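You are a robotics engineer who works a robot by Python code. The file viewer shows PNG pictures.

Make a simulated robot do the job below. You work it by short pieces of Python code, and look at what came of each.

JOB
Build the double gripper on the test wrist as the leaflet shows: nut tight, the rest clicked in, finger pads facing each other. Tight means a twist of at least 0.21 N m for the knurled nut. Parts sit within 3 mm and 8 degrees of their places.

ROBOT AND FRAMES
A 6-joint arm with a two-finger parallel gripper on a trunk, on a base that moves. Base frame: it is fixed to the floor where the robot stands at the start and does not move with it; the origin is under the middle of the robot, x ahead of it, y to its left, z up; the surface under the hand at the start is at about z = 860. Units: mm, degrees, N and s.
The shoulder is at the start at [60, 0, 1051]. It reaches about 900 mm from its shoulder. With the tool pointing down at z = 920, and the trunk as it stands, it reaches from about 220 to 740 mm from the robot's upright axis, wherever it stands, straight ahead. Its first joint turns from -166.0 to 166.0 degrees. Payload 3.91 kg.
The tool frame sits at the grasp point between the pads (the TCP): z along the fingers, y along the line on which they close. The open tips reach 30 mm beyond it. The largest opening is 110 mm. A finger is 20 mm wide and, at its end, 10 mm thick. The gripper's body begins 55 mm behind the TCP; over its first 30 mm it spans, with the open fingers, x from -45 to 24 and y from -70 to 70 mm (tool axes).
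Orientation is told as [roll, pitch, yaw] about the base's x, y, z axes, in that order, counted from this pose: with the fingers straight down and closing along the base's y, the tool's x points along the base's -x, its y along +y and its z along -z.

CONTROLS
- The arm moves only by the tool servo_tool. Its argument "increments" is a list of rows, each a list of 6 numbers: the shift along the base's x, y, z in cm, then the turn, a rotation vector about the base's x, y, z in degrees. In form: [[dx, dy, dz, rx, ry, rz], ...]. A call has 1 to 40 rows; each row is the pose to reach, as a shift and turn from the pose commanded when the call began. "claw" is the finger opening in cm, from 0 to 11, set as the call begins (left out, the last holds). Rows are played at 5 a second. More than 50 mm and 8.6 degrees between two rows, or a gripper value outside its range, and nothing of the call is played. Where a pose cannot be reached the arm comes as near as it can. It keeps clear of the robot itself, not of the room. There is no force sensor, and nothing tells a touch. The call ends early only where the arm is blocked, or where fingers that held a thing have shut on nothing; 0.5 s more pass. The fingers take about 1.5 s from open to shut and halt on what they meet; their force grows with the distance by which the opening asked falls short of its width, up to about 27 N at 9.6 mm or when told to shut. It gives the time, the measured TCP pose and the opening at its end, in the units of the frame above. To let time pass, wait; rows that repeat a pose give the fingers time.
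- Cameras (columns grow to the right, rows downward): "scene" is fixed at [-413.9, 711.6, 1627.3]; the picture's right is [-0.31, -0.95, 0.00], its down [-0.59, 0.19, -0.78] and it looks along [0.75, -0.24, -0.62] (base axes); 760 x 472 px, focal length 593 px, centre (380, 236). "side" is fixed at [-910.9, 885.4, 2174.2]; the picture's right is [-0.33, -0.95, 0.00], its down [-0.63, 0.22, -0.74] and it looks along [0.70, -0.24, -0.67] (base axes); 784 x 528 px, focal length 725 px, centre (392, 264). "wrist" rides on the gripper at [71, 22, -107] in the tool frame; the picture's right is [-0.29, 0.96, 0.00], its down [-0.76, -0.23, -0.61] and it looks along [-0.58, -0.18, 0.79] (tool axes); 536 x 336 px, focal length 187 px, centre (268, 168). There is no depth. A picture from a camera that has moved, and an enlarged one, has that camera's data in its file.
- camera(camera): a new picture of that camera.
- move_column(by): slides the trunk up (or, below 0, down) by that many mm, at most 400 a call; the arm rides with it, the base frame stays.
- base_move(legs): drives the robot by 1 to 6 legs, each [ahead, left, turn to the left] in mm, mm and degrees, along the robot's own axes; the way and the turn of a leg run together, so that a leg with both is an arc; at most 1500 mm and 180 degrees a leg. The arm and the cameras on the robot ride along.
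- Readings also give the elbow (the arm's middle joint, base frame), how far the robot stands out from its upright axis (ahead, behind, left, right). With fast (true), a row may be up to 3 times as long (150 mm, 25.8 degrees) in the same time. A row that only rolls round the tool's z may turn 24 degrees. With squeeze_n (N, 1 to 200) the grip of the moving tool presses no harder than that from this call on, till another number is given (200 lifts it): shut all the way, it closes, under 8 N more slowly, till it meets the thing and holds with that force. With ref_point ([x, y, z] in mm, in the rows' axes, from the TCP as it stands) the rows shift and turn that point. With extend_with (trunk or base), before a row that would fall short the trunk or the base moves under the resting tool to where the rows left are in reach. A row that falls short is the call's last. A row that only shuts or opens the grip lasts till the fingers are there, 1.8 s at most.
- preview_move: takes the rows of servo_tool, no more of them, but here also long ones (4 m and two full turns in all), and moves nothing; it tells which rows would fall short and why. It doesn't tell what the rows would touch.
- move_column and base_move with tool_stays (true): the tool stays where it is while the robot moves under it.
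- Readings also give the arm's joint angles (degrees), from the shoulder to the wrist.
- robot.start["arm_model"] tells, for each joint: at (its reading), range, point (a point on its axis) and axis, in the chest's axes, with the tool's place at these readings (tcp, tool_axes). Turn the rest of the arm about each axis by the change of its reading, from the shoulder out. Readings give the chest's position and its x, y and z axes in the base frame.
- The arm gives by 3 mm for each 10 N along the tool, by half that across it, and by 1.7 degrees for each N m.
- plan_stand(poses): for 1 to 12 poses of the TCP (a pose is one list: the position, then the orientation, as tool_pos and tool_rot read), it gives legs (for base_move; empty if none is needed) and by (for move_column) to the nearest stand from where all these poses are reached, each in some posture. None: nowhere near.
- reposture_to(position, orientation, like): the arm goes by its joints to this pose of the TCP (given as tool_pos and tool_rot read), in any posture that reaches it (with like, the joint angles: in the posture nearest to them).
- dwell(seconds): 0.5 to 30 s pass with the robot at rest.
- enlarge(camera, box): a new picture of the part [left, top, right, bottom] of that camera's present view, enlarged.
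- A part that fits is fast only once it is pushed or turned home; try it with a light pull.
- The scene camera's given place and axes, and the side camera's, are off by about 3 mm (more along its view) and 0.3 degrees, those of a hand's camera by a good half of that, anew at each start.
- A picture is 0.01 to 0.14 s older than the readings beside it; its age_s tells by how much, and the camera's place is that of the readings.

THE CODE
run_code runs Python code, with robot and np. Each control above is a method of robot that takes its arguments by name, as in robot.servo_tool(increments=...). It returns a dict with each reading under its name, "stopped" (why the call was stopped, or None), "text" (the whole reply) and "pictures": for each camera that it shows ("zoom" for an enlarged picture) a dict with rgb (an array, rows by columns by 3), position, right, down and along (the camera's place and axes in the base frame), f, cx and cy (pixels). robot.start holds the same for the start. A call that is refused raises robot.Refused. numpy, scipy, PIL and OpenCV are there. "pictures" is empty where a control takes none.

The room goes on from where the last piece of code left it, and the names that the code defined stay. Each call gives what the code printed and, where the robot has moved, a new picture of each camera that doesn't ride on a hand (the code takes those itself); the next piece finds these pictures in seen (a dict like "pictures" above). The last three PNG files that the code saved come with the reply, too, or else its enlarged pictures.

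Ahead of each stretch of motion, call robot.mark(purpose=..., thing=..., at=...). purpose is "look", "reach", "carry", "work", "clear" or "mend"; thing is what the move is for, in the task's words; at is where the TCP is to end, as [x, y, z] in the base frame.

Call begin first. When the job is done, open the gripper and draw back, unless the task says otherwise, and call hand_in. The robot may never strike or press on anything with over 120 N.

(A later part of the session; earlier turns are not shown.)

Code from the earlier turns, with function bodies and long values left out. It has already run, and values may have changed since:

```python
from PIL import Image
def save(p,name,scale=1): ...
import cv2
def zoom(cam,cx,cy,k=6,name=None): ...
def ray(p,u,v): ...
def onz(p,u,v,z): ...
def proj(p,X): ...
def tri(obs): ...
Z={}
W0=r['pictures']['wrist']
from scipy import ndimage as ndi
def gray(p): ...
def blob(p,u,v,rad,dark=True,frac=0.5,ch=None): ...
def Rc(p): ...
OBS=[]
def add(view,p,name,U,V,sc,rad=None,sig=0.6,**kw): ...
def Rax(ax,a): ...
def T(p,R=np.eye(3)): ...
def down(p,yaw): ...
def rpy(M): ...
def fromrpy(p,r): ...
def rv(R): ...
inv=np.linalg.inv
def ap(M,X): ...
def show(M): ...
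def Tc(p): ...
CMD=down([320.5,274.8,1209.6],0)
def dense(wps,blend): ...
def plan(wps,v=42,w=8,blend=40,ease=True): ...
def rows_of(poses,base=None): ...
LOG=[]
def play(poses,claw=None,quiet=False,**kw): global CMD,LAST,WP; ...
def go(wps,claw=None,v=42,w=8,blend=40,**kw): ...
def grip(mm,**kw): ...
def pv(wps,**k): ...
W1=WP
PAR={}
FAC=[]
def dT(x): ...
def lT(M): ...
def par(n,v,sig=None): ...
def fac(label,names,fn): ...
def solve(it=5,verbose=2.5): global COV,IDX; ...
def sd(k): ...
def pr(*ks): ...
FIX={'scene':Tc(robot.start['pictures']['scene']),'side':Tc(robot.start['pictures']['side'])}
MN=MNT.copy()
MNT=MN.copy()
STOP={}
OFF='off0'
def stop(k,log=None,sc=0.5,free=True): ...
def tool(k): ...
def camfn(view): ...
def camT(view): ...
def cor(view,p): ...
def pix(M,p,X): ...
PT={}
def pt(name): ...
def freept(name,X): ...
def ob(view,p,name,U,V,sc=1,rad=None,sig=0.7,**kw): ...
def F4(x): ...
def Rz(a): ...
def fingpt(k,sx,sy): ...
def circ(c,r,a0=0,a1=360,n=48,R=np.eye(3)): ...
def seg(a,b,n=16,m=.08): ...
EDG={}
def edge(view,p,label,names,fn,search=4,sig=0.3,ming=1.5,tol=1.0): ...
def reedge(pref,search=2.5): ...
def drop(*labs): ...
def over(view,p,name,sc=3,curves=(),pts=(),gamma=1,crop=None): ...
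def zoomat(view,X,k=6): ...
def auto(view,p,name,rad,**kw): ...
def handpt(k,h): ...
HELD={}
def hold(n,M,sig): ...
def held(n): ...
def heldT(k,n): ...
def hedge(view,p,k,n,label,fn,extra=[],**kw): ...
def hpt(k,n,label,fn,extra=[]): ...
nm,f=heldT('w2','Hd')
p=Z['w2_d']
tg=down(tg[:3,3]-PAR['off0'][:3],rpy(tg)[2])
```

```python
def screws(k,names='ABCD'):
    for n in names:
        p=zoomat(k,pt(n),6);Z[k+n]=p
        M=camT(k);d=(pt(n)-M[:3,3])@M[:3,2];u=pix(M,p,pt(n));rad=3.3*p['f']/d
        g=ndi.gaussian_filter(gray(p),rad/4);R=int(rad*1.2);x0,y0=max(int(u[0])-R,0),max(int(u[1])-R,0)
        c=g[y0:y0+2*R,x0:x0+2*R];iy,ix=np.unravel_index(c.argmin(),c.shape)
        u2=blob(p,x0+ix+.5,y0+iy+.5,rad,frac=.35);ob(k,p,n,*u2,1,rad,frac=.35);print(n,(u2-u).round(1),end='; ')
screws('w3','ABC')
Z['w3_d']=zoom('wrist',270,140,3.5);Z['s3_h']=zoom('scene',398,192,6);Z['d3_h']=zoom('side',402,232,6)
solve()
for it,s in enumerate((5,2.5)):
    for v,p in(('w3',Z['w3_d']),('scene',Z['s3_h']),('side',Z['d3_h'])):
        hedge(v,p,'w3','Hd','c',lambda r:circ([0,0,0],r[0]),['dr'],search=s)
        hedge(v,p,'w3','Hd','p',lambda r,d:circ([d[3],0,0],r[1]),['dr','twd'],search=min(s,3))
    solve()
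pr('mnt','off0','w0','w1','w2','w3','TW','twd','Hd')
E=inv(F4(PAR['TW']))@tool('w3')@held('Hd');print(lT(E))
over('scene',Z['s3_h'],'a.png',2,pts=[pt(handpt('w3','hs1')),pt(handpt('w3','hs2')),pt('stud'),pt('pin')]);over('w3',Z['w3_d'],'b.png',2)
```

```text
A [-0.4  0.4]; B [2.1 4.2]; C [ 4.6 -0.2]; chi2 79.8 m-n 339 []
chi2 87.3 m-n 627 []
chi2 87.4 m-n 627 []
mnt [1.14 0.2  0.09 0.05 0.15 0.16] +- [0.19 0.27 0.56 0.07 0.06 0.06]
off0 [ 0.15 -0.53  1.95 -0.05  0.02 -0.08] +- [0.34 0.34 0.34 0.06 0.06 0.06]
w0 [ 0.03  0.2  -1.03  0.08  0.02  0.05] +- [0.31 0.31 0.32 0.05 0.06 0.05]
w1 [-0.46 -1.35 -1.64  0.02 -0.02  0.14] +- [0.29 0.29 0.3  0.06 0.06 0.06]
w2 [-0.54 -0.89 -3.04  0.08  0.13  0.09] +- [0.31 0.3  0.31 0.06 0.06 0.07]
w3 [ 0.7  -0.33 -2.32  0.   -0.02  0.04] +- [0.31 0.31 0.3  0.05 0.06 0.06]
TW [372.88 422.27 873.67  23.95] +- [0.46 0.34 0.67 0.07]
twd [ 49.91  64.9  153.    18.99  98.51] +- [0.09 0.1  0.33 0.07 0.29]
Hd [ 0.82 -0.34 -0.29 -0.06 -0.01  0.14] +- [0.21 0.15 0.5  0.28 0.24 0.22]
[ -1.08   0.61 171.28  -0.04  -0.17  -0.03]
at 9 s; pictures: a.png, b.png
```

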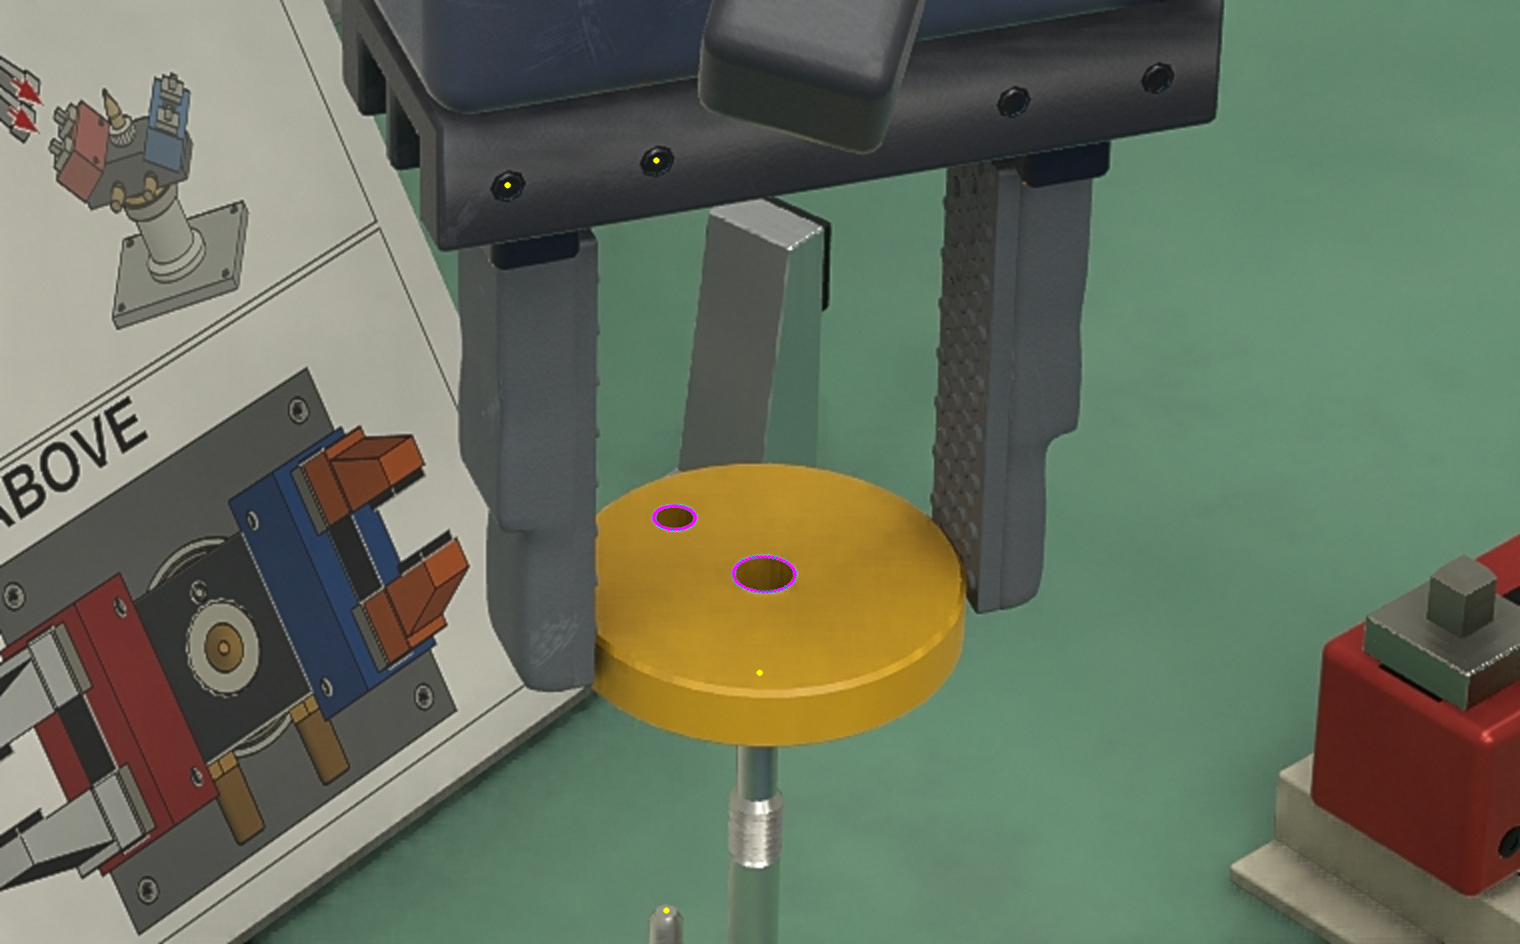

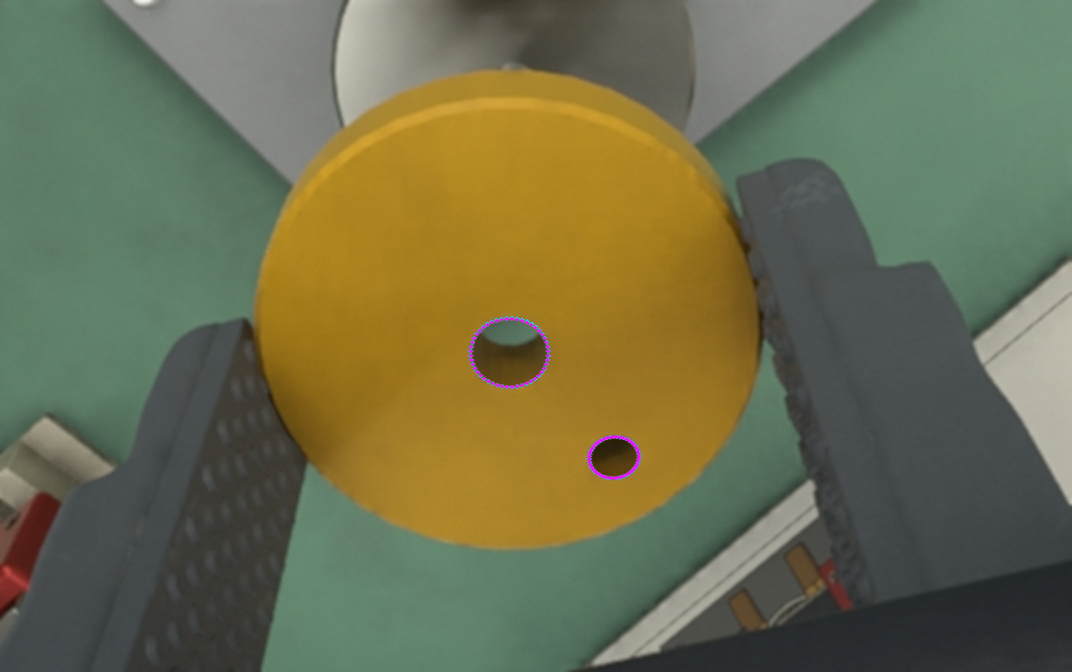

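```python
par('hs3',[23.3,-25.3,-64.1],3);par('hs4',[23.3,-46,-64.1],3)
fac('hs sym',['hs1','hs2','hs3','hs4'],lambda a,b,c,d:np.r_[a-d*[1,-1,1],b-c*[1,-1,1],(a-b)[[0,2]]]/.05)
for h,U,V in(('hs1',508,186),('hs2',657,161),('hs3',1014,102),('hs4',1158,78)): ob('scene',Z['s3_h'],handpt('w3',h),U,V,2)
for h,U,V in(('hs3',455,559),('hs4',338,583)): ob('w1',W1,handpt('w1',h),U,V,2.5)
par('fl',[74.5,30.5],5)
PT['flc']=(['TW','fl'],lambda x,d:ap(F4(x),[0,0,d[0]]))
ob('scene',Z['s_w'],'flc',752.5,338,2,sig=2);solve();pr('fl')
for s in(4,2):
    edge('scene',Z['s_w'],'fl',['TW','fl'],lambda x,d:ap(F4(x),circ([0,0,d[0]],d[1],-130,40)),search=s)
    edge('w0',Z['w0_w'],'fl',['TW','fl'],lambda x,d:ap(F4(x),circ([0,0,d[0]],d[1],-60,100)),search=s)
    solve()
pr('fl','mnt');print(pt('flc'),pt('pin'),pt('stud'))
def cmd_for(k,want):
    """command that puts the true tool at want, from the offset seen at stop k"""
    A=tool(k);C=STOP[k]['T']
    return T(want[:3,3]-(A[:3,3]-C[:3,3]),(A[:3,:3]@C[:3,:3].T).T@want[:3,:3])
def TWF(): return F4(PAR['TW'])@T([0,0,PAR['fl'][0]])   # frame on the flange top
print(lT(inv(TWF())@tool('w3')@held('Hd')))
zt=pt('stud')[2]-pt('flc')[2];zp=pt('pin')[2]-pt('flc')[2]
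f=lambda h:cmd_for('w3',TWF()@T([0,0,h+10])@inv(held('Hd')))
print(show(f(zt+4)),show(f(zp+3)))
go([f(zt+4),f(zp+3)],v=[4,7],blend=2)
stop('w4');screws('w4','ABC');Z['w4_d']=zoom('wrist',270,140,3.5);Z['s4_h']=zoom('scene',398,222,6);solve()
print(lT(inv(TWF())@tool('w4')@held('Hd')));pr('w3','w4')
cs=[ap(tool('w4')@held('Hd'),c) for c in(circ([0,0,0],4.4),circ([19,0,0],2.9))]
over('scene',Z['s4_h'],'a.png',2,cs,pts=[pt(handpt('w4',h)) for h in('hs1','hs2','hs3','hs4')]+[pt('stud')]);over('w4',Z['w4_d'],'b.png',2,cs,[pt('stud')])
```

```text
chi2 88.8 m-n 649 []
fl [76.59 30.5 ] +- [1.05 5.  ]
chi2 107.6 m-n 728 []
chi2 107.2 m-n 736 []
fl [75.61 31.2 ] +- [0.27 0.15]
mnt [1.15 0.24 0.11 0.07 0.15 0.15] +- [0.15 0.27 0.51 0.07 0.05 0.05]
[372.75 422.28 949.38] [390.1  429.99 972.26] [ 372.75  422.28 1026.73]
[-1.05  0.59 95.58 -0.03 -0.17 -0.03]
[ 373.16  422.59 1062.04] [-0.04  0.17 -0.23] [ 373.16  422.59 1006.56] [-0.04  0.17 -0.23]
t 11.9 cmd [ 373.16  422.59 1006.56] [-0.04  0.17 -0.23] | cam [ 372.29  422.4  1008.01] [ 0.12 -0.12 -0.09] | read [371.2, 422.2, 1008.2] [0.1, 0.0, -0.3] w 56.1 J [-53.5, 40.4, 0.0, 67.8, 0.0, 71.7, 53.8]
A [-0.9 -0.7]; B [1.9 4.9]; C [5.5 0.5]; chi2 123.7 m-n 754 []
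[-0.3  -0.04 35.57  0.02 -0.16 -0.01]
w3 [ 0.84 -0.27 -2.21 -0.01 -0.03  0.04] +- [0.28 0.27 0.27 0.04 0.05 0.05]
w4 [ 1.15 -0.47 -1.86 -0.09 -0.16  0.04] +- [0.27 0.27 0.28 0.06 0.06 0.05]
at 12 s; pictures: scene, side, a.png, b.png
```

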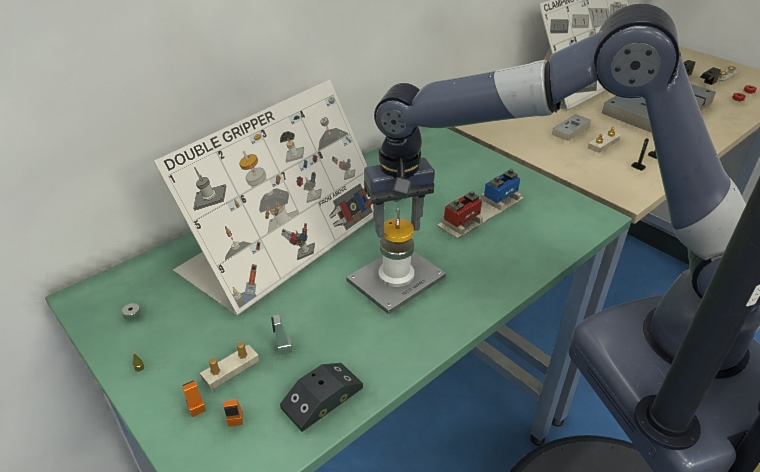

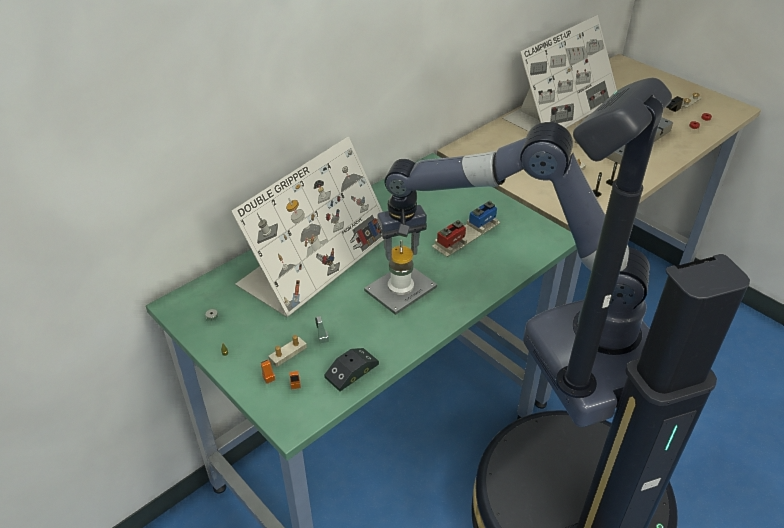

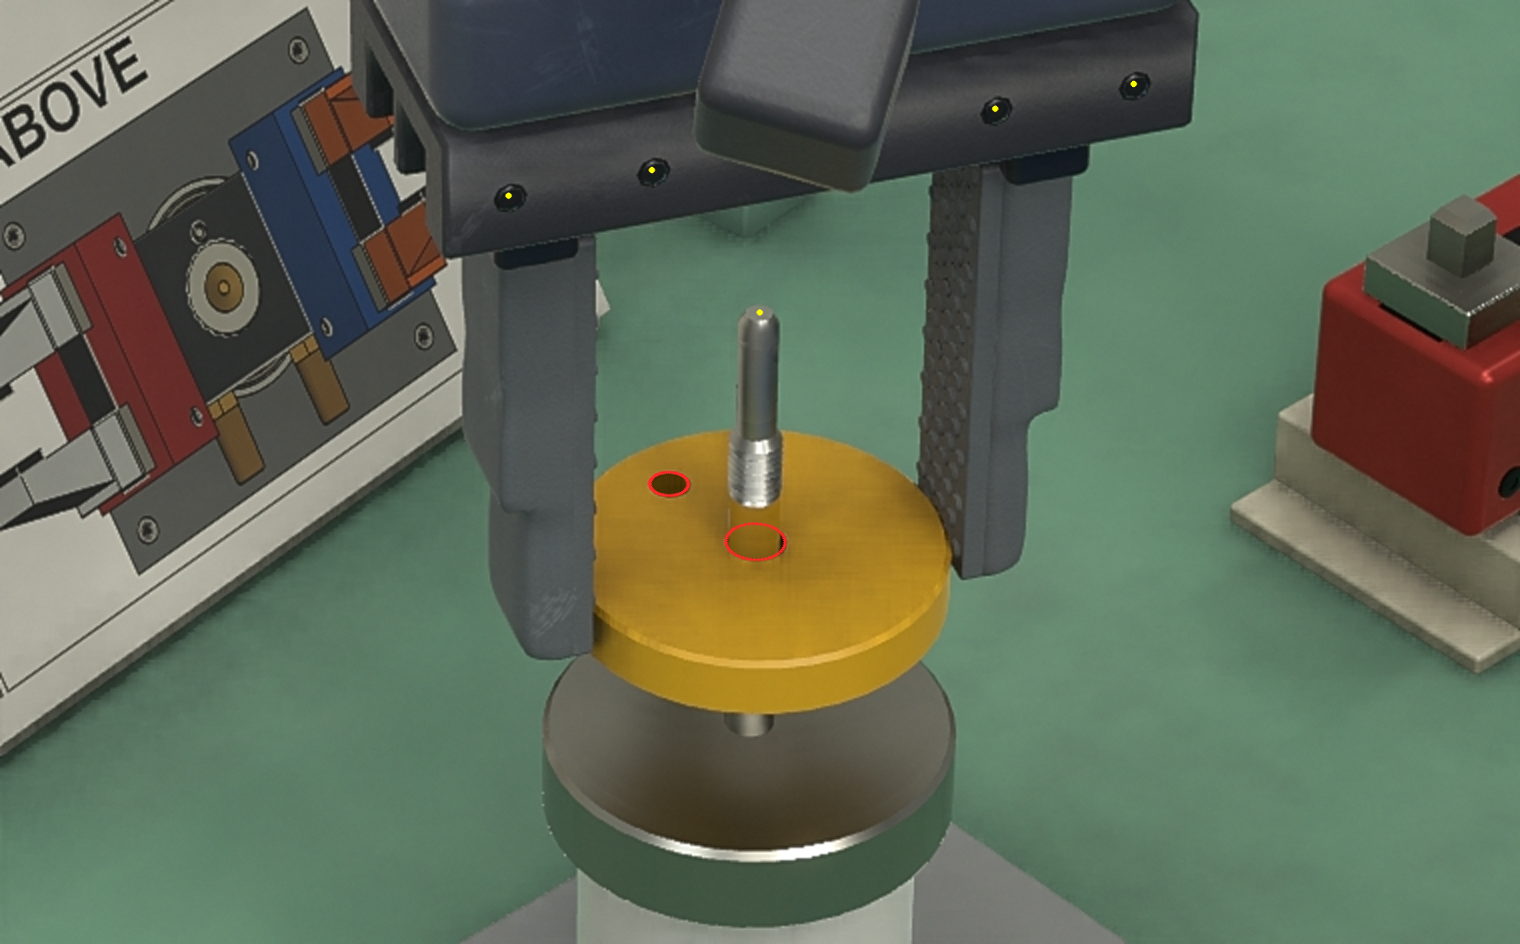

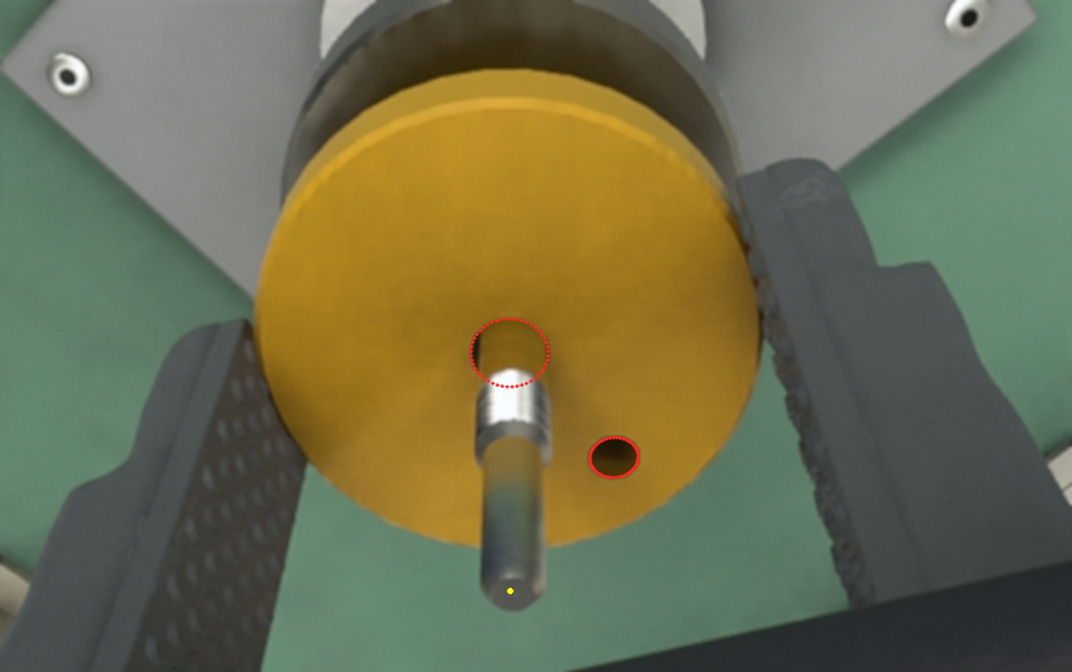

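```python
ob('w4',Z['w4_d'],'stud',513,594,2,sig=.6)
for h,U,V in(('hs1',510,198),('hs2',653.5,172.5),('hs3',997,111),('hs4',1135,86)): ob('scene',Z['s4_h'],handpt('w4',h),U,V,2)
hedge('scene',Z['s4_h'],'w4','Hd','p',lambda r,d:circ([d[3],0,0],r[1]),['dr','twd'],search=3)
par('zt',[860],.5)
par('BLK',[150,625,860,25],50);par('bd',[28,68,25,38,12],8);par('bh',[12,46,24,11],8)
fac('blk z',['BLK','zt'],lambda b,z:(b[2]-z)/.05)
def slope_pt(d,h,sx,sy):
    return np.array([sx*h[0],sy*h[1],d[3]-(h[1]-d[2])*(d[3]-d[4])/(d[1]-d[2])])
BP={}
for sx in(1,-1):
    for sy in(1,-1):
        BP[f't{sx}{sy}']=lambda d,h,sx=sx,sy=sy:np.array([sx*d[0],sy*d[2],d[3]])
        BP[f'e{sx}{sy}']=lambda d,h,sx=sx,sy=sy:np.array([sx*d[0],sy*d[1],d[4]])
        BP[f'b{sx}{sy}']=lambda d,h,sx=sx,sy=sy:np.array([sx*d[0],sy*d[1],0])
        BP[f'h{sx}{sy}']=lambda d,h,sx=sx,sy=sy:slope_pt(d,h,sx,sy)
for sy in(1,-1): BP[f'p{sy}']=lambda d,h,sy=sy:np.array([-d[0],sy*h[2],h[3]])
BP['c']=lambda d,h:np.array([0,0,d[3]]);BP['pin']=lambda d,h:np.array([19,0,d[3]])
for n,fn in BP.items(): PT['B'+n]=(['BLK','bd','bh'],lambda x,d,h,fn=fn:ap(F4(x),fn(d,h)))
p=Z['s_b']
for n,U,V in [('t11',482,297),('t1-1',756,116),('t-1-1',1023,375),('t-11',744,568),('e11',253,591),('e-11',510,875),('e1-1',992,96),('e-1-1',1255,342),('b11',262,647),('b-11',519,930),('b-1-1',1256,401)]: ob('scene',p,'B'+n,U,V,2,sig=1.2)
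for n,U,V in [('c',749.5,334.5),('pin',659,244),('h11',436,520),('h-11',549.5,641),('h1-1',949,172.5),('h-1-1',1065,282),('p1',773,698),('p-1',1021.5,520)]: ob('scene',p,'B'+n,U,V,2,sig=.6)
solve();pr('BLK','bd','bh','zt','mnt','TW')
d=PAR['bd'];print('slope',np.degrees(np.arctan2(d[3]-d[4],d[1]-d[2])))
print(lT(inv(TWF())@tool('w4')@held('Hd')))
tg=cmd_for('w4',TWF()@T([0,0,9.6])@inv(held('Hd')));tg[:3,:3]=CMD[:3,:3]
m=tg.copy();m[2,3]=CMD[2,3]-2
go([m,tg],v=6,blend=1)
stop('w5');screws('w5','ABC');Z['w5_d']=zoom('wrist',270,150,3.2);Z['s5_h']=zoom('scene',398,228,6);solve()
print(lT(inv(TWF())@tool('w5')@held('Hd')));pr('w4','w5')
cs=[ap(tool('w5')@held('Hd'),c) for c in(circ([0,0,0],4.4),circ([19,0,0],2.9))]
over('scene',Z['s5_h'],'a.png',2,cs,pts=[pt(handpt('w5',h)) for h in('hs1','hs2','hs3','hs4')]+[pt('stud')]);over('w5',Z['w5_d'],'b.png',2,cs,[pt('stud'),pt('pin')])
```

```text
chi2 147.3 m-n 851 []
BLK [150.19 620.76 860.01  23.95] +- [0.84 0.47 0.5  0.09]
bd [27.65 59.81 21.95 38.38 12.1 ] +- [0.11 0.15 0.15 0.31 0.35]
bh [11.98 41.07 19.99 10.09] +- [0.09 0.1  0.11 0.35]
zt [860.01] +- [0.5]
mnt [1.14 0.17 0.06 0.03 0.15 0.17] +- [0.14 0.26 0.5  0.06 0.05 0.05]
TW [372.84 422.4  873.62  23.94] +- [0.38 0.27 0.59 0.06]
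slope 34.76490271591746
[-0.52 -0.05 35.49  0.01 -0.26 -0.02]
t 13.5 cmd [373.71 422.89 980.68] [-0.04  0.17 -0.23] | cam [371.46 422.08 982.86] [ 0.13 -0.01 -0.14] | read [372.3, 422.9, 983.8] [0.0, 0.0, -0.3] w 56.1 J [-53.4, 42.3, 0.0, 69.2, 0.0, 68.4, 53.7]
A [-2.4 -3.2]; B [1.3 3.9]; C [ 6.9 -2.4]; chi2 163.5 m-n 869 []
[ 0.48 -0.13 10.45 -0.01 -0.2  -0.02]
w4 [ 1.4  -0.49 -1.82 -0.12 -0.21  0.05] +- [0.24 0.24 0.24 0.04 0.05 0.05]
w5 [ 1.01 -0.43 -2.69 -0.07 -0.17  0.04] +- [0.25 0.25 0.25 0.06 0.06 0.05]
at 14 s; pictures: scene, side, a.png, b.png
```

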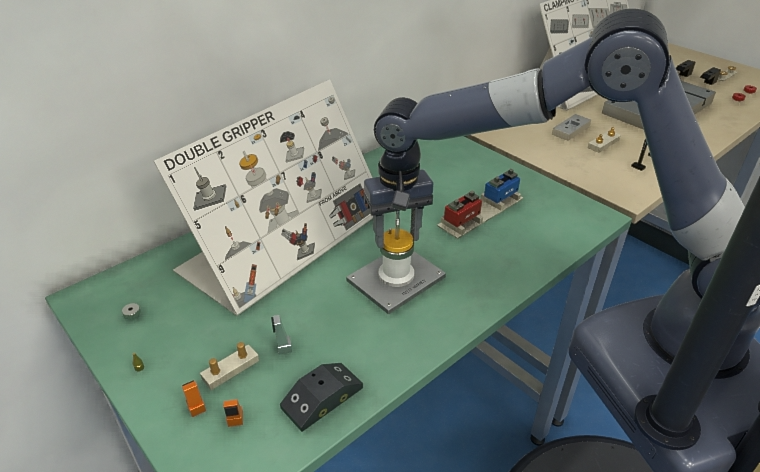

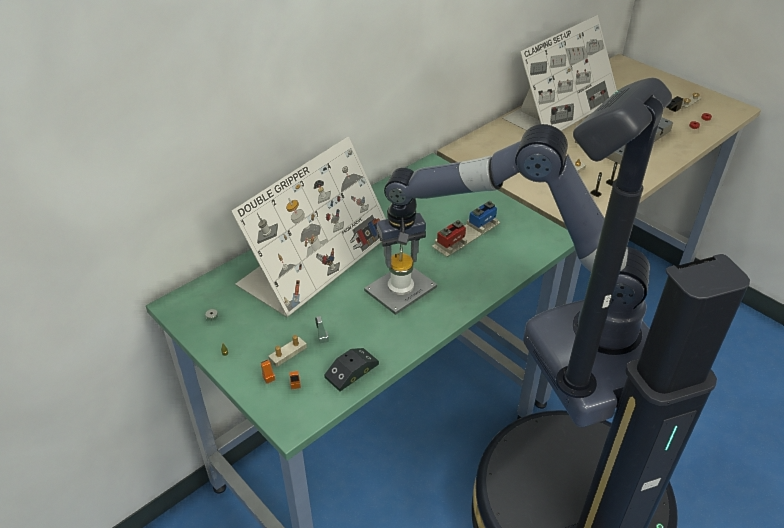

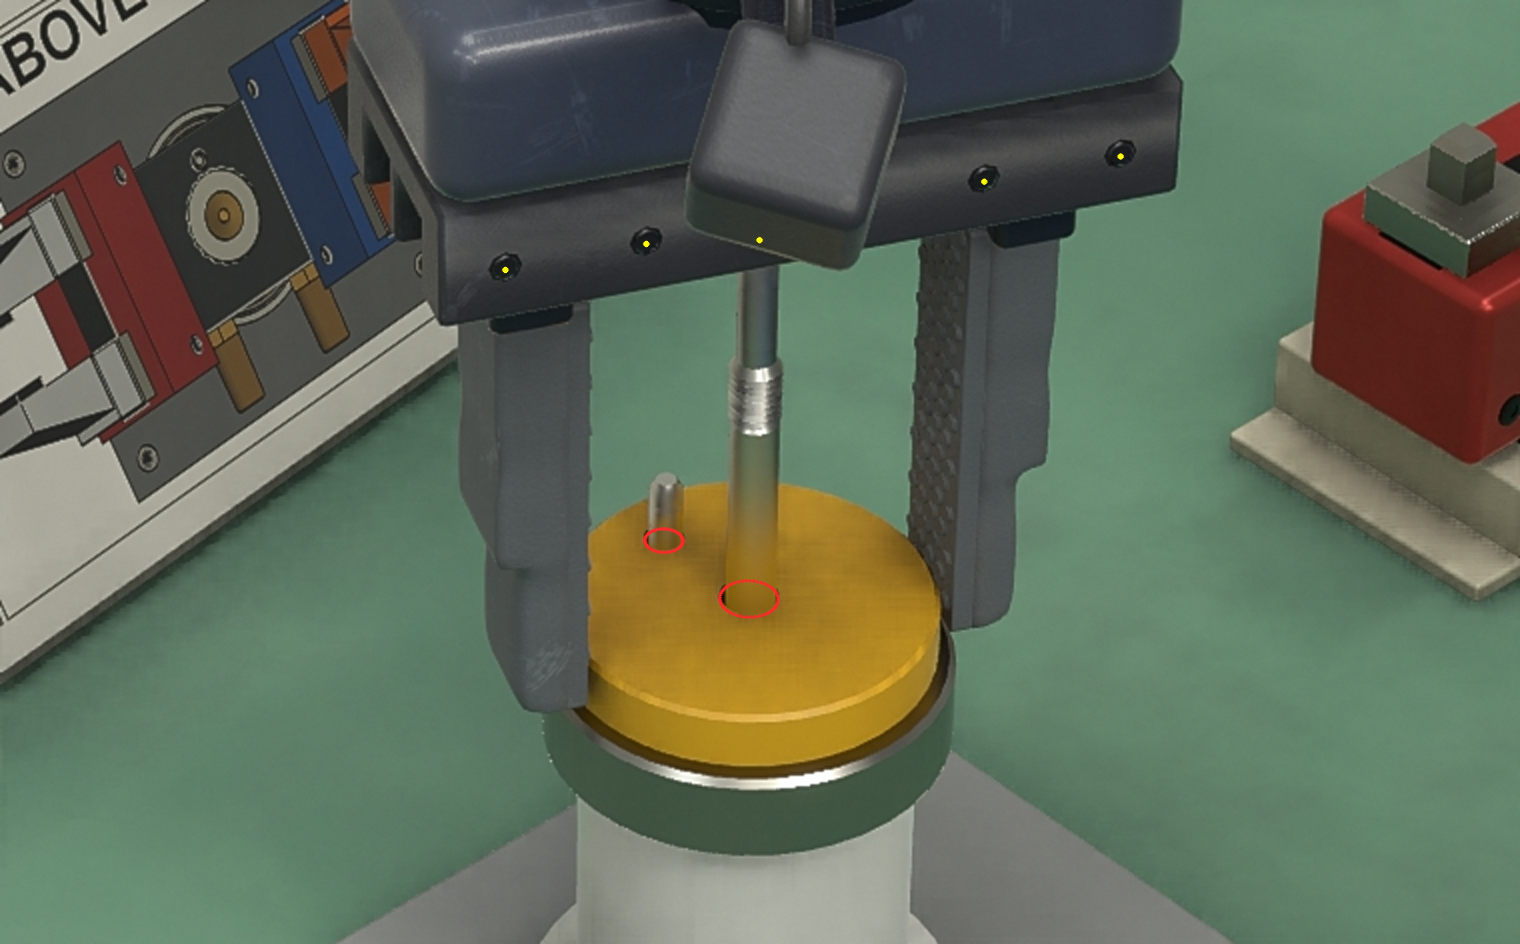

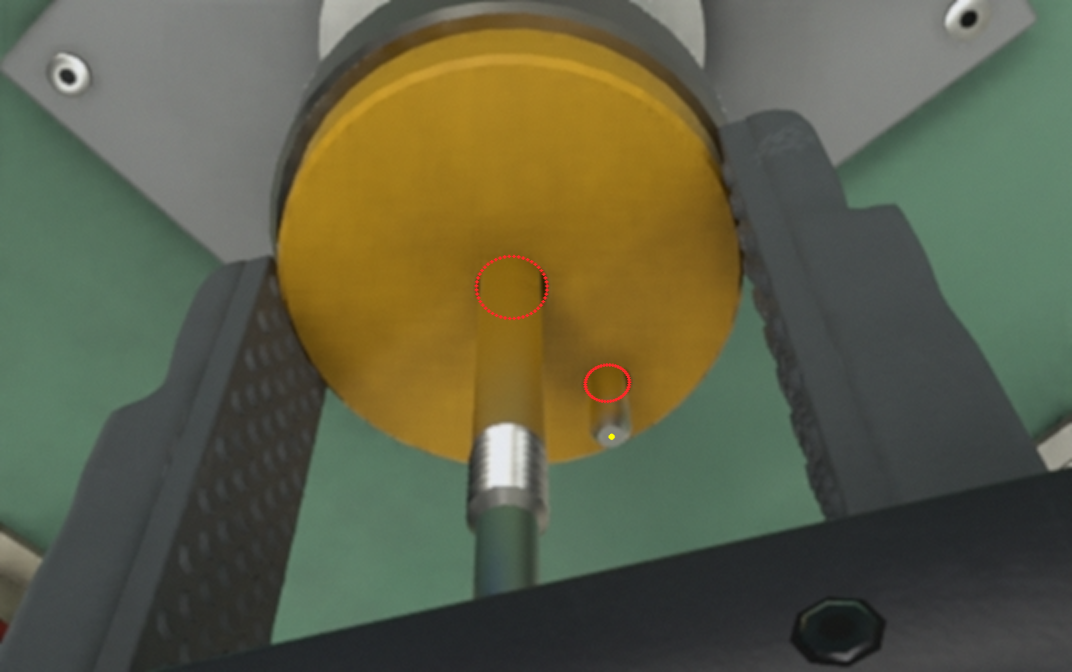

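```python
ob('w5',Z['w5_d'],'pin',612,436,2,sig=.6)
for h,U,V in(('hs1',506,267),('hs2',646.5,241),('hs3',984.5,178.5),('hs4',1121,153.5)): ob('scene',Z['s5_h'],handpt('w5',h),U,V,2)
solve();print(show(tool('w5')@held('Hd')))
def up(M,dz): M=M.copy();M[2,3]+=dz;return M
robot.mark(purpose='clear',thing='yellow disc',at=[373,423,1075])
grip(78)
ps=plan([up(CMD,108),down([290,500,1085],45),down([151,620.5,990],110),down([151,620.5,965],114)],blend=[25,50,15])
i=next(i for i,m in enumerate(ps) if m[2,3]>1068)
print(i,len(ps),[m[:3,3].round().tolist() for m in ps[:7]]);print(robot.preview_move(increments=rows_of(ps))['text'])
go([up(CMD,90)])
robot.mark(purpose='reach',thing='black block',at=[150,621,898])
go([down([290,500,1075],45),down([151,620.5,990],110),down([151,620.5,965],114)],blend=[50,15])
stop('w6');save(WP,'a.png',2.5);W6=WP
Z['w6_b']=zoomat('w6',pt('Bc')+[12,-25,0],1.9)
over('w6',Z['w6_b'],'b.png',3,pts=[pt('B'+n) for n in BP],gamma=.7)
```

```text
chi2 168.6 m-n 879 []
[373.19 422.5  959.94] [ 179.97    0.15 -156.04]
t 14.3 cmd [373.71 422.89 980.68] [-0.04  0.17 -0.23] | cam [373.73 422.8  982.  ] [ 0.03 -0.01 -0.21] | read [372.6, 423.6, 982.9] [-0.1, 0.1, -0.3] w 78.5 J [-53.4, 42.4, 0.0, 69.2, 0.0, 68.4, 53.7]
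2 19 [[374.0, 423.0, 997.0], [374.0, 423.0, 1030.0], [373.0, 423.0, 1071.0], [363.0, 433.0, 1087.0], [349.0, 445.0, 1088.0], [335.0, 459.0, 1087.0], [320.0, 472.0, 1086.0]]
every row is in reach
t 15.5 cmd [ 373.71  422.89 1070.68] [-0.04  0.17 -0.23] | cam [ 373.94  422.69 1072.75] [ 0.05 -0.05 -0.16] | read [373.7, 421.4, 1073.7] [0.0, 0.0, -0.3] w 78.5 J [-53.3, 37.3, 0.0, 61.2, 0.0, 81.4, 53.5]
t 20.1 cmd [151.  620.5 965. ] [  0.   0. 114.] | cam [149.56 617.68 967.41] [ -0.05   0.17 114.08] | read [150.3, 620.5, 968.8] [-0.1, 0.2, 114.0] w 78.5 J [-81.8, 59.4, 0.0, 40.5, -0.2, 80.1, -32.2]
at 20 s; pictures: scene, side, a.png, b.png
```

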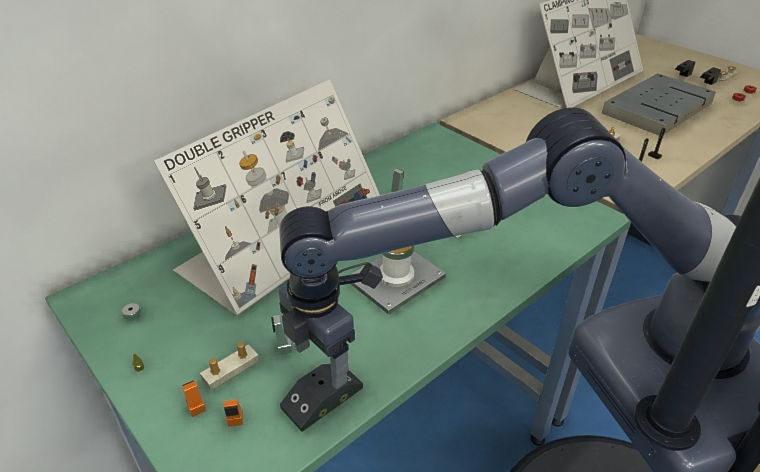

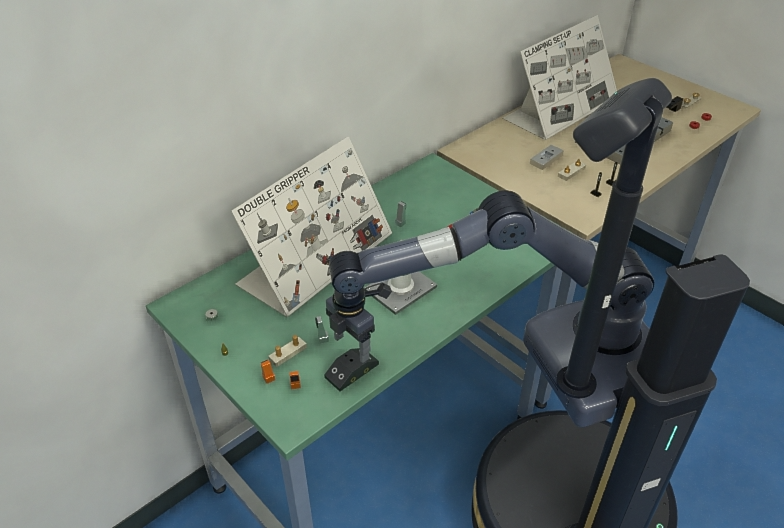

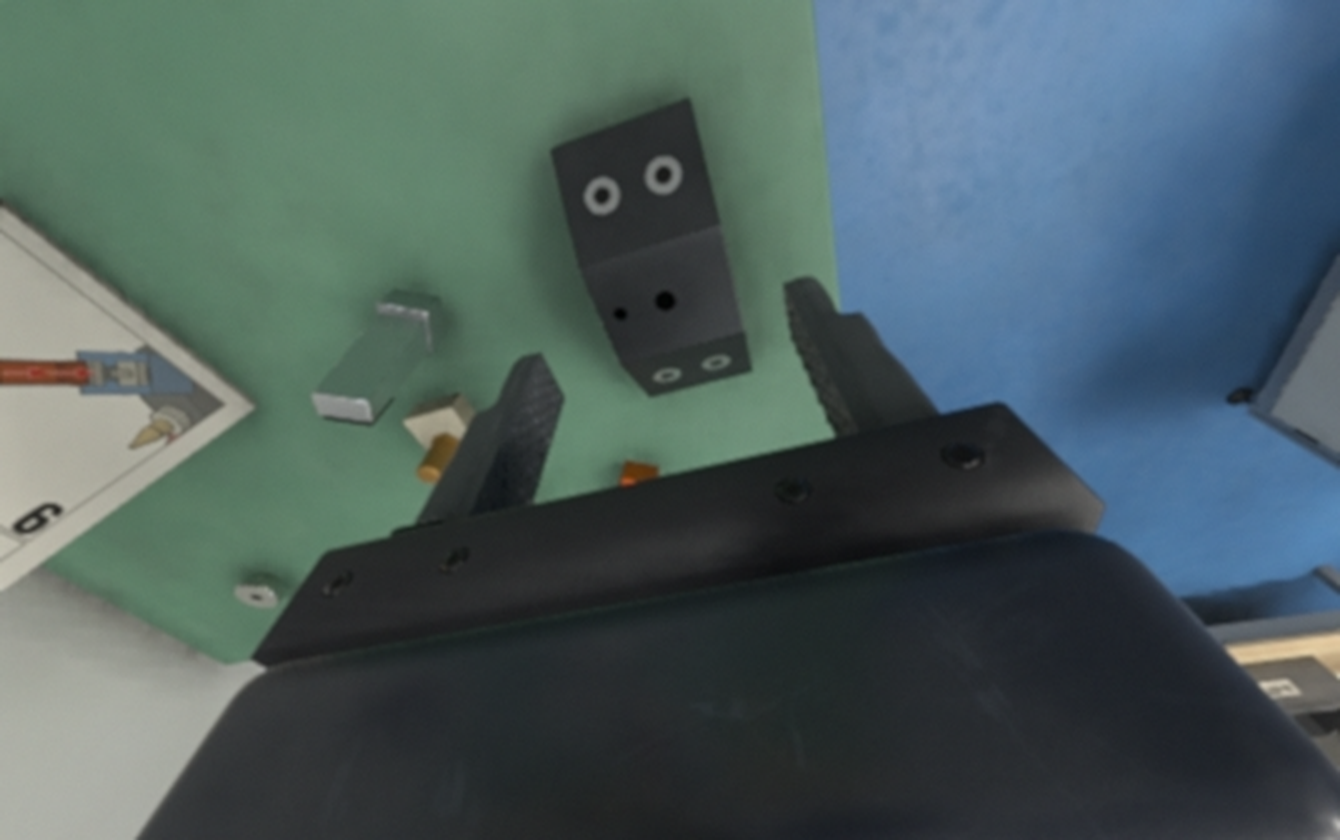

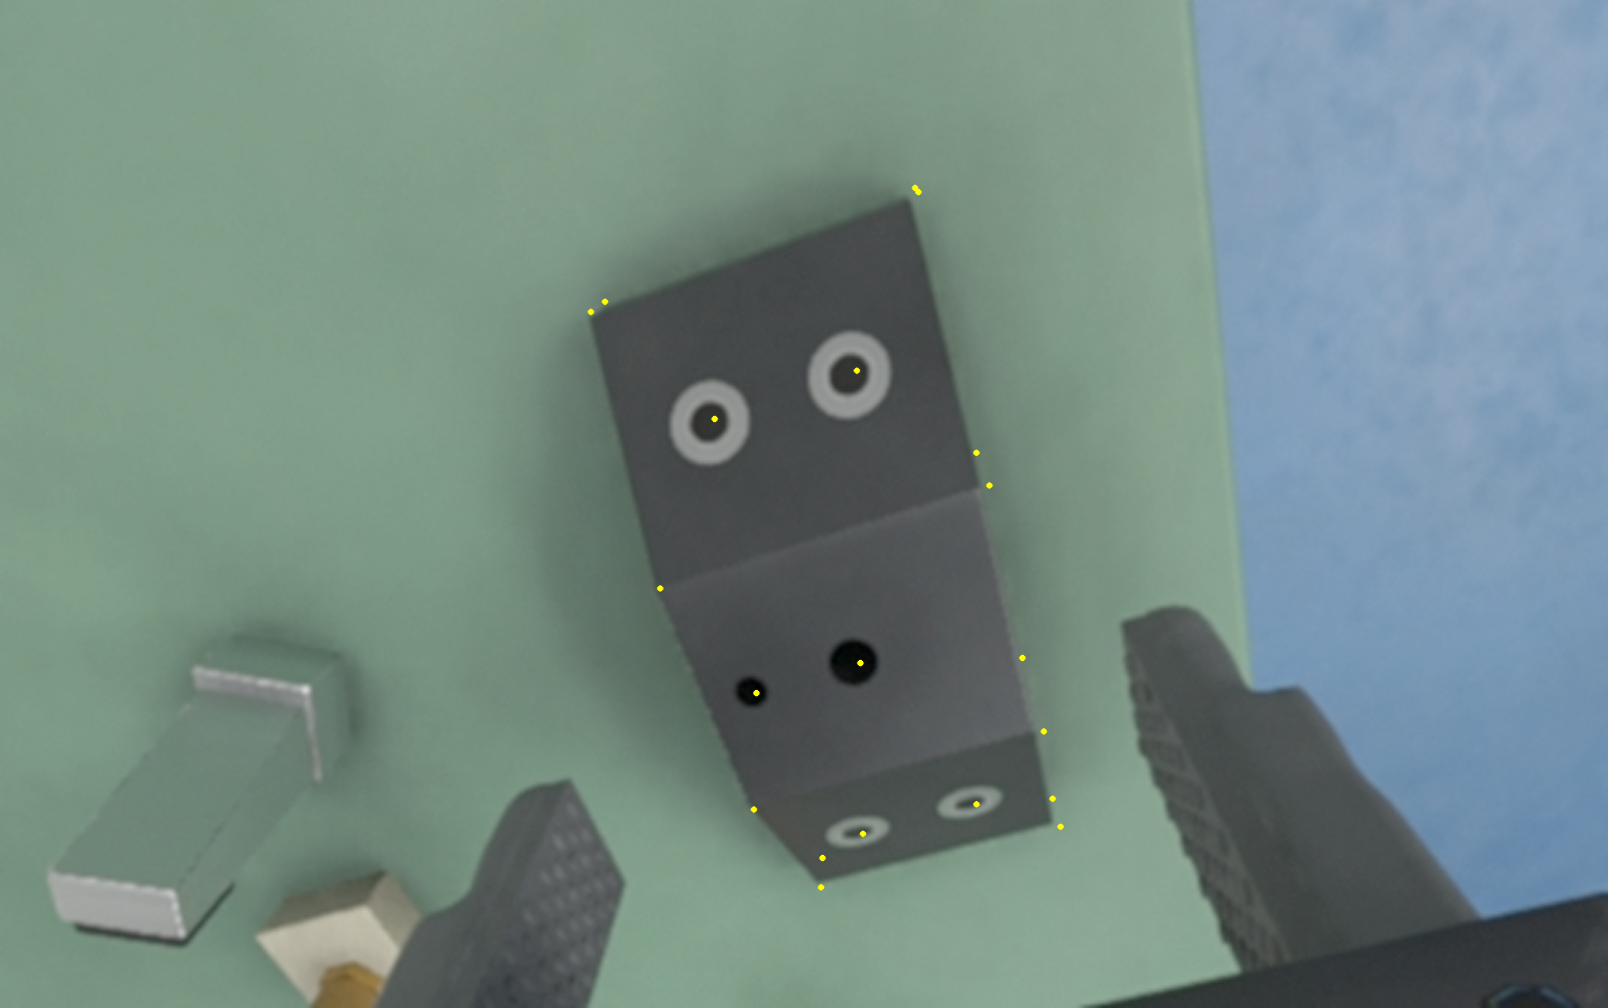

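```python
p=Z['w6_b']
for n,U,V in [('c',854,662.5),('pin',751,691.5),('h1-1',709.5,422),('h-1-1',849.5,375),('h11',857.5,831),('h-11',970,802)]: ob('w6',p,'B'+n,U,V,3,sig=.4)
for n,U,V in [('e1-1',590,318),('e-1-1',908,198),('e11',818,883),('e-11',1053,822)]: ob('w6',p,'B'+n,U,V,3,sig=1.)
solve();pr('BLK','bd','bh','w6','off0','mnt','zt')
Z['w6_g']=zoom('wrist',152,146,4);save(Z['w6_g'],'a.png',3)
Z['w6_n']=zoom('wrist',104,237,6);save(Z['w6_n'],'b.png',2)
Z['w6_b6']=zoomat('w6',ap(F4(PAR['BLK']),[0,-41,25]),6)
over('w6',Z['w6_b6'],'c.png',2,pts=[pt('B'+n) for n in BP],gamma=.7)
```

```text
chi2 191.7 m-n 911 []
BLK [150.15 620.77 859.98  23.98] +- [0.33 0.3  0.42 0.08]
bd [27.65 59.83 21.97 38.41 12.07] +- [0.1  0.14 0.15 0.3  0.33]
bh [12.   41.09 20.   10.06] +- [0.07 0.09 0.11 0.34]
w6 [ 0.69  1.27 -2.87  0.09  0.11  0.03] +- [0.31 0.29 0.32 0.06 0.06 0.06]
off0 [-0.46 -0.63  2.28 -0.01 -0.06 -0.07] +- [0.26 0.26 0.26 0.05 0.05 0.05]
mnt [ 1.15  0.24 -0.02  0.05  0.15  0.18] +- [0.13 0.25 0.43 0.06 0.05 0.04]
zt [859.98] +- [0.42]
at 20 s; pictures: a.png, b.png, c.png
```

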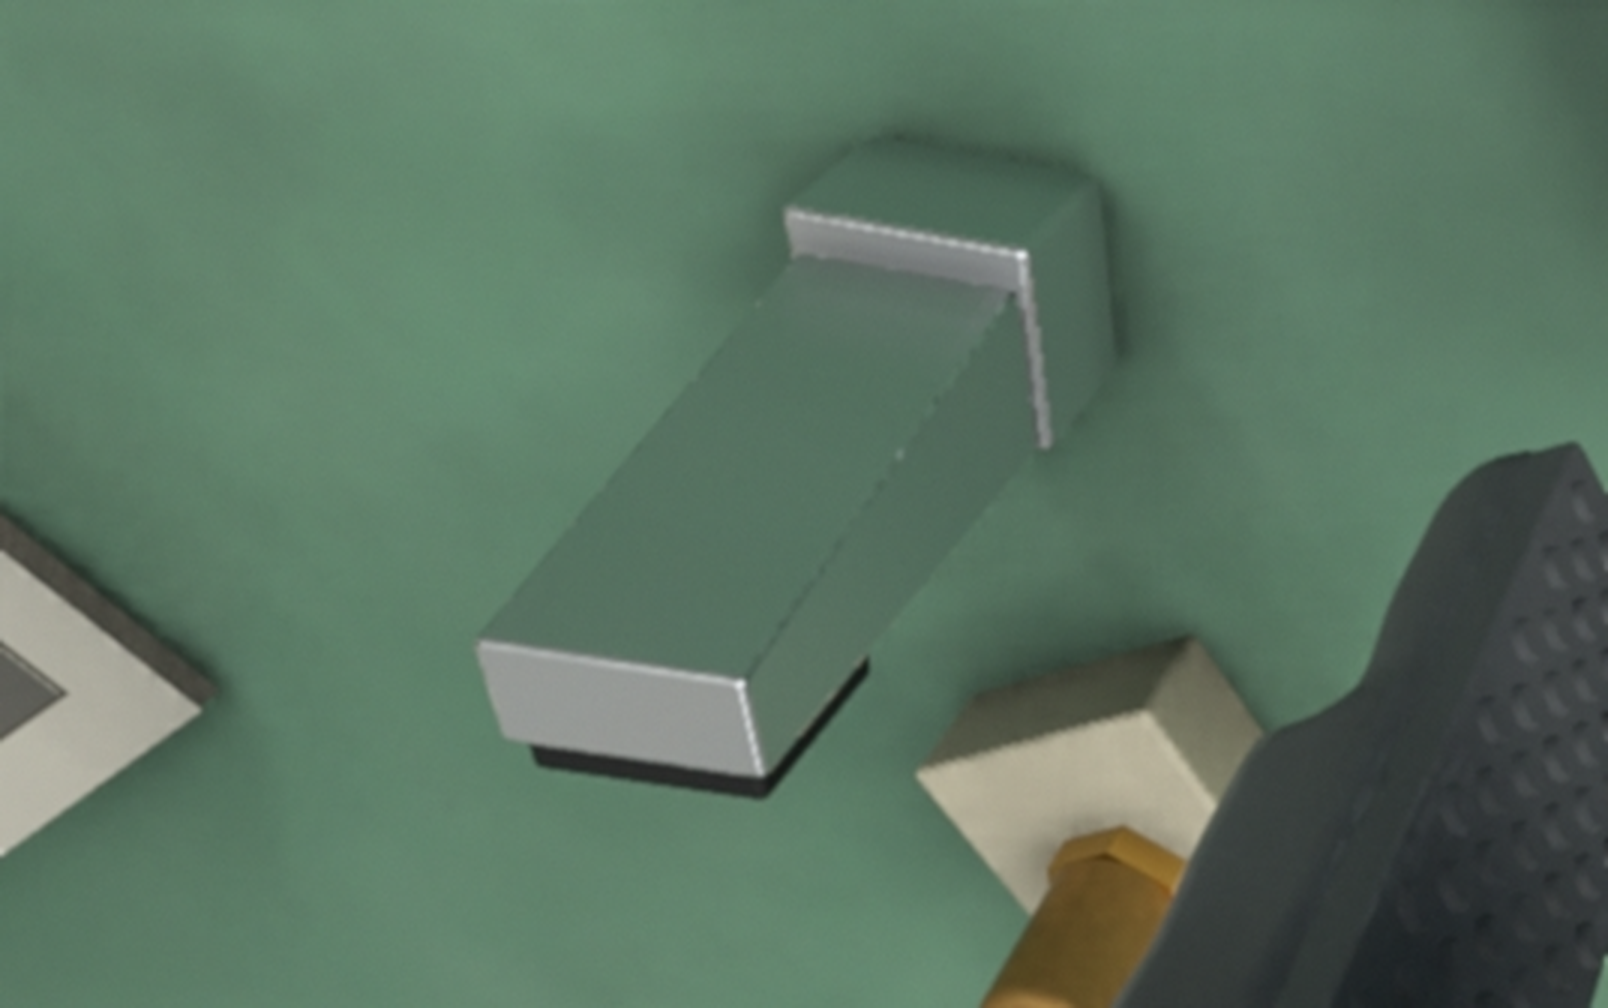

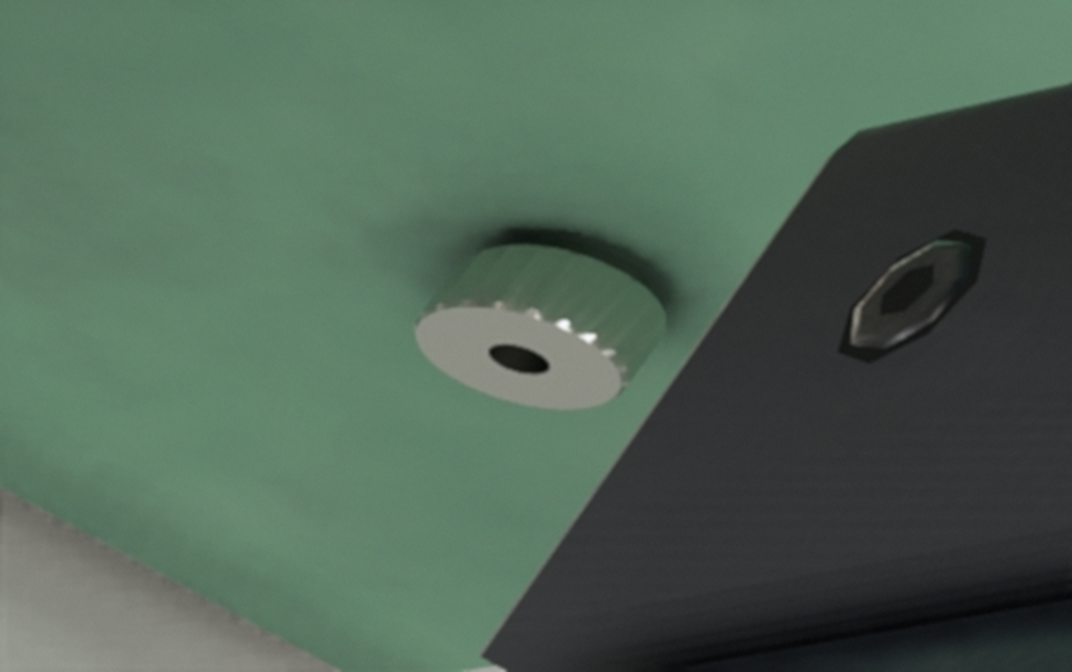

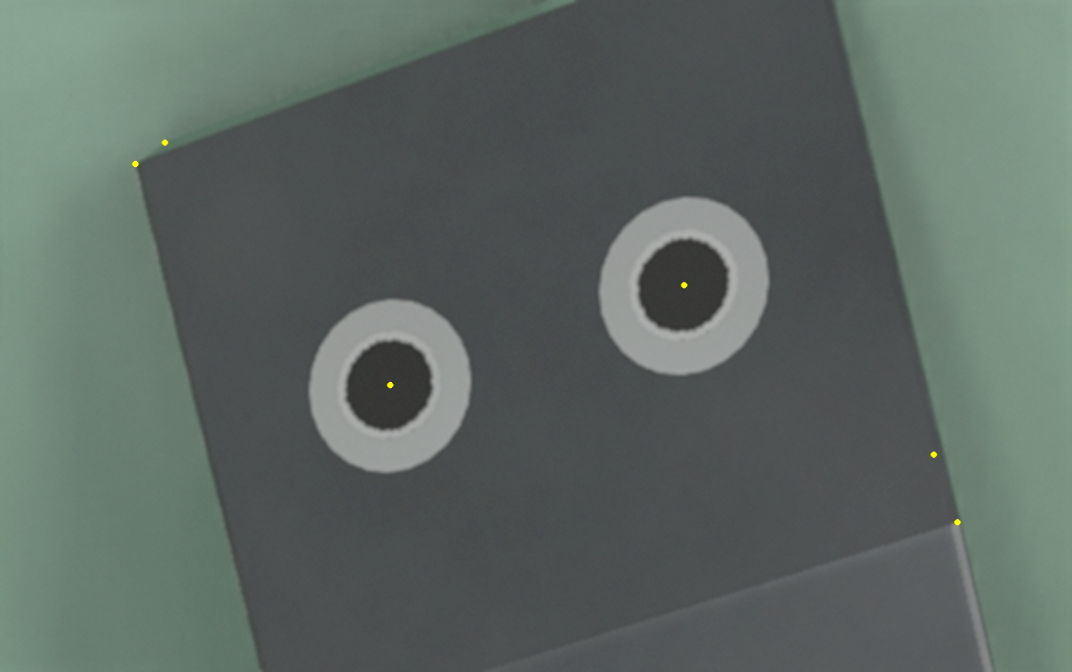

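```python
freept('NUT',[420,900,878]);ob('w6',Z['w6_n'],'NUT',519,359,2,sig=.5);ob('scene',Z['s_n'],'NUT',670.5,136,2,sig=.5)
freept('LF1',[375,725,865]);ob('w6',Z['w6_g'],'LF1',202,709,3,sig=1);ob('scene',Z['s_s'],'LF1',632,46,2,sig=1.5)
solve();pr('NUT','LF1')
tg=cmd_for('w6',down([*PAR['BLK'][:2],897],PAR['BLK'][3]+90))
go([up(tg,40),tg],v=[25,20],blend=10)
grip(0)
stop('w7');solve()
hold('Hb',inv(tool('w7'))@F4(PAR['BLK']),[2,2,2,.5,.5,1])
Z['w7_b']=zoom('wrist',262,140,1.5)
over('w7',Z['w7_b'],'a.png',3,pts=[pt('B'+n) for n in BP],gamma=.7)
```

```text
chi2 192.1 m-n 919 []
NUT [428.5 902.7 874.9] +- [0.79 0.66 0.72]
LF1 [366.7  724.07 865.34] +- [0.91 0.59 0.95]
t 21.5 cmd [151.05 621.95 894.1 ] [  0.11  -0.11 114.02] | cam [151.67 620.52 895.53] [  0.3   -0.11 113.99] | read [150.4, 620.3, 895.4] [0.3, -0.1, 113.9] w 78.5 J [-81.5, 64.5, 0.0, 43.6, 0.3, 71.9, -32.5]
t 22.7 cmd [151.05 621.95 894.1 ] [  0.11  -0.11 114.02] | cam [151.36 620.62 895.27] [  0.19   0.05 114.01] | read [151.1, 622.4, 895.3] [0.1, 0.0, 113.9] w 55.8 J [-81.6, 64.6, 0.0, 43.4, 0.1, 72.0, -32.5]
chi2 199.5 m-n 931 []
at 23 s; pictures: scene, side, a.png
```

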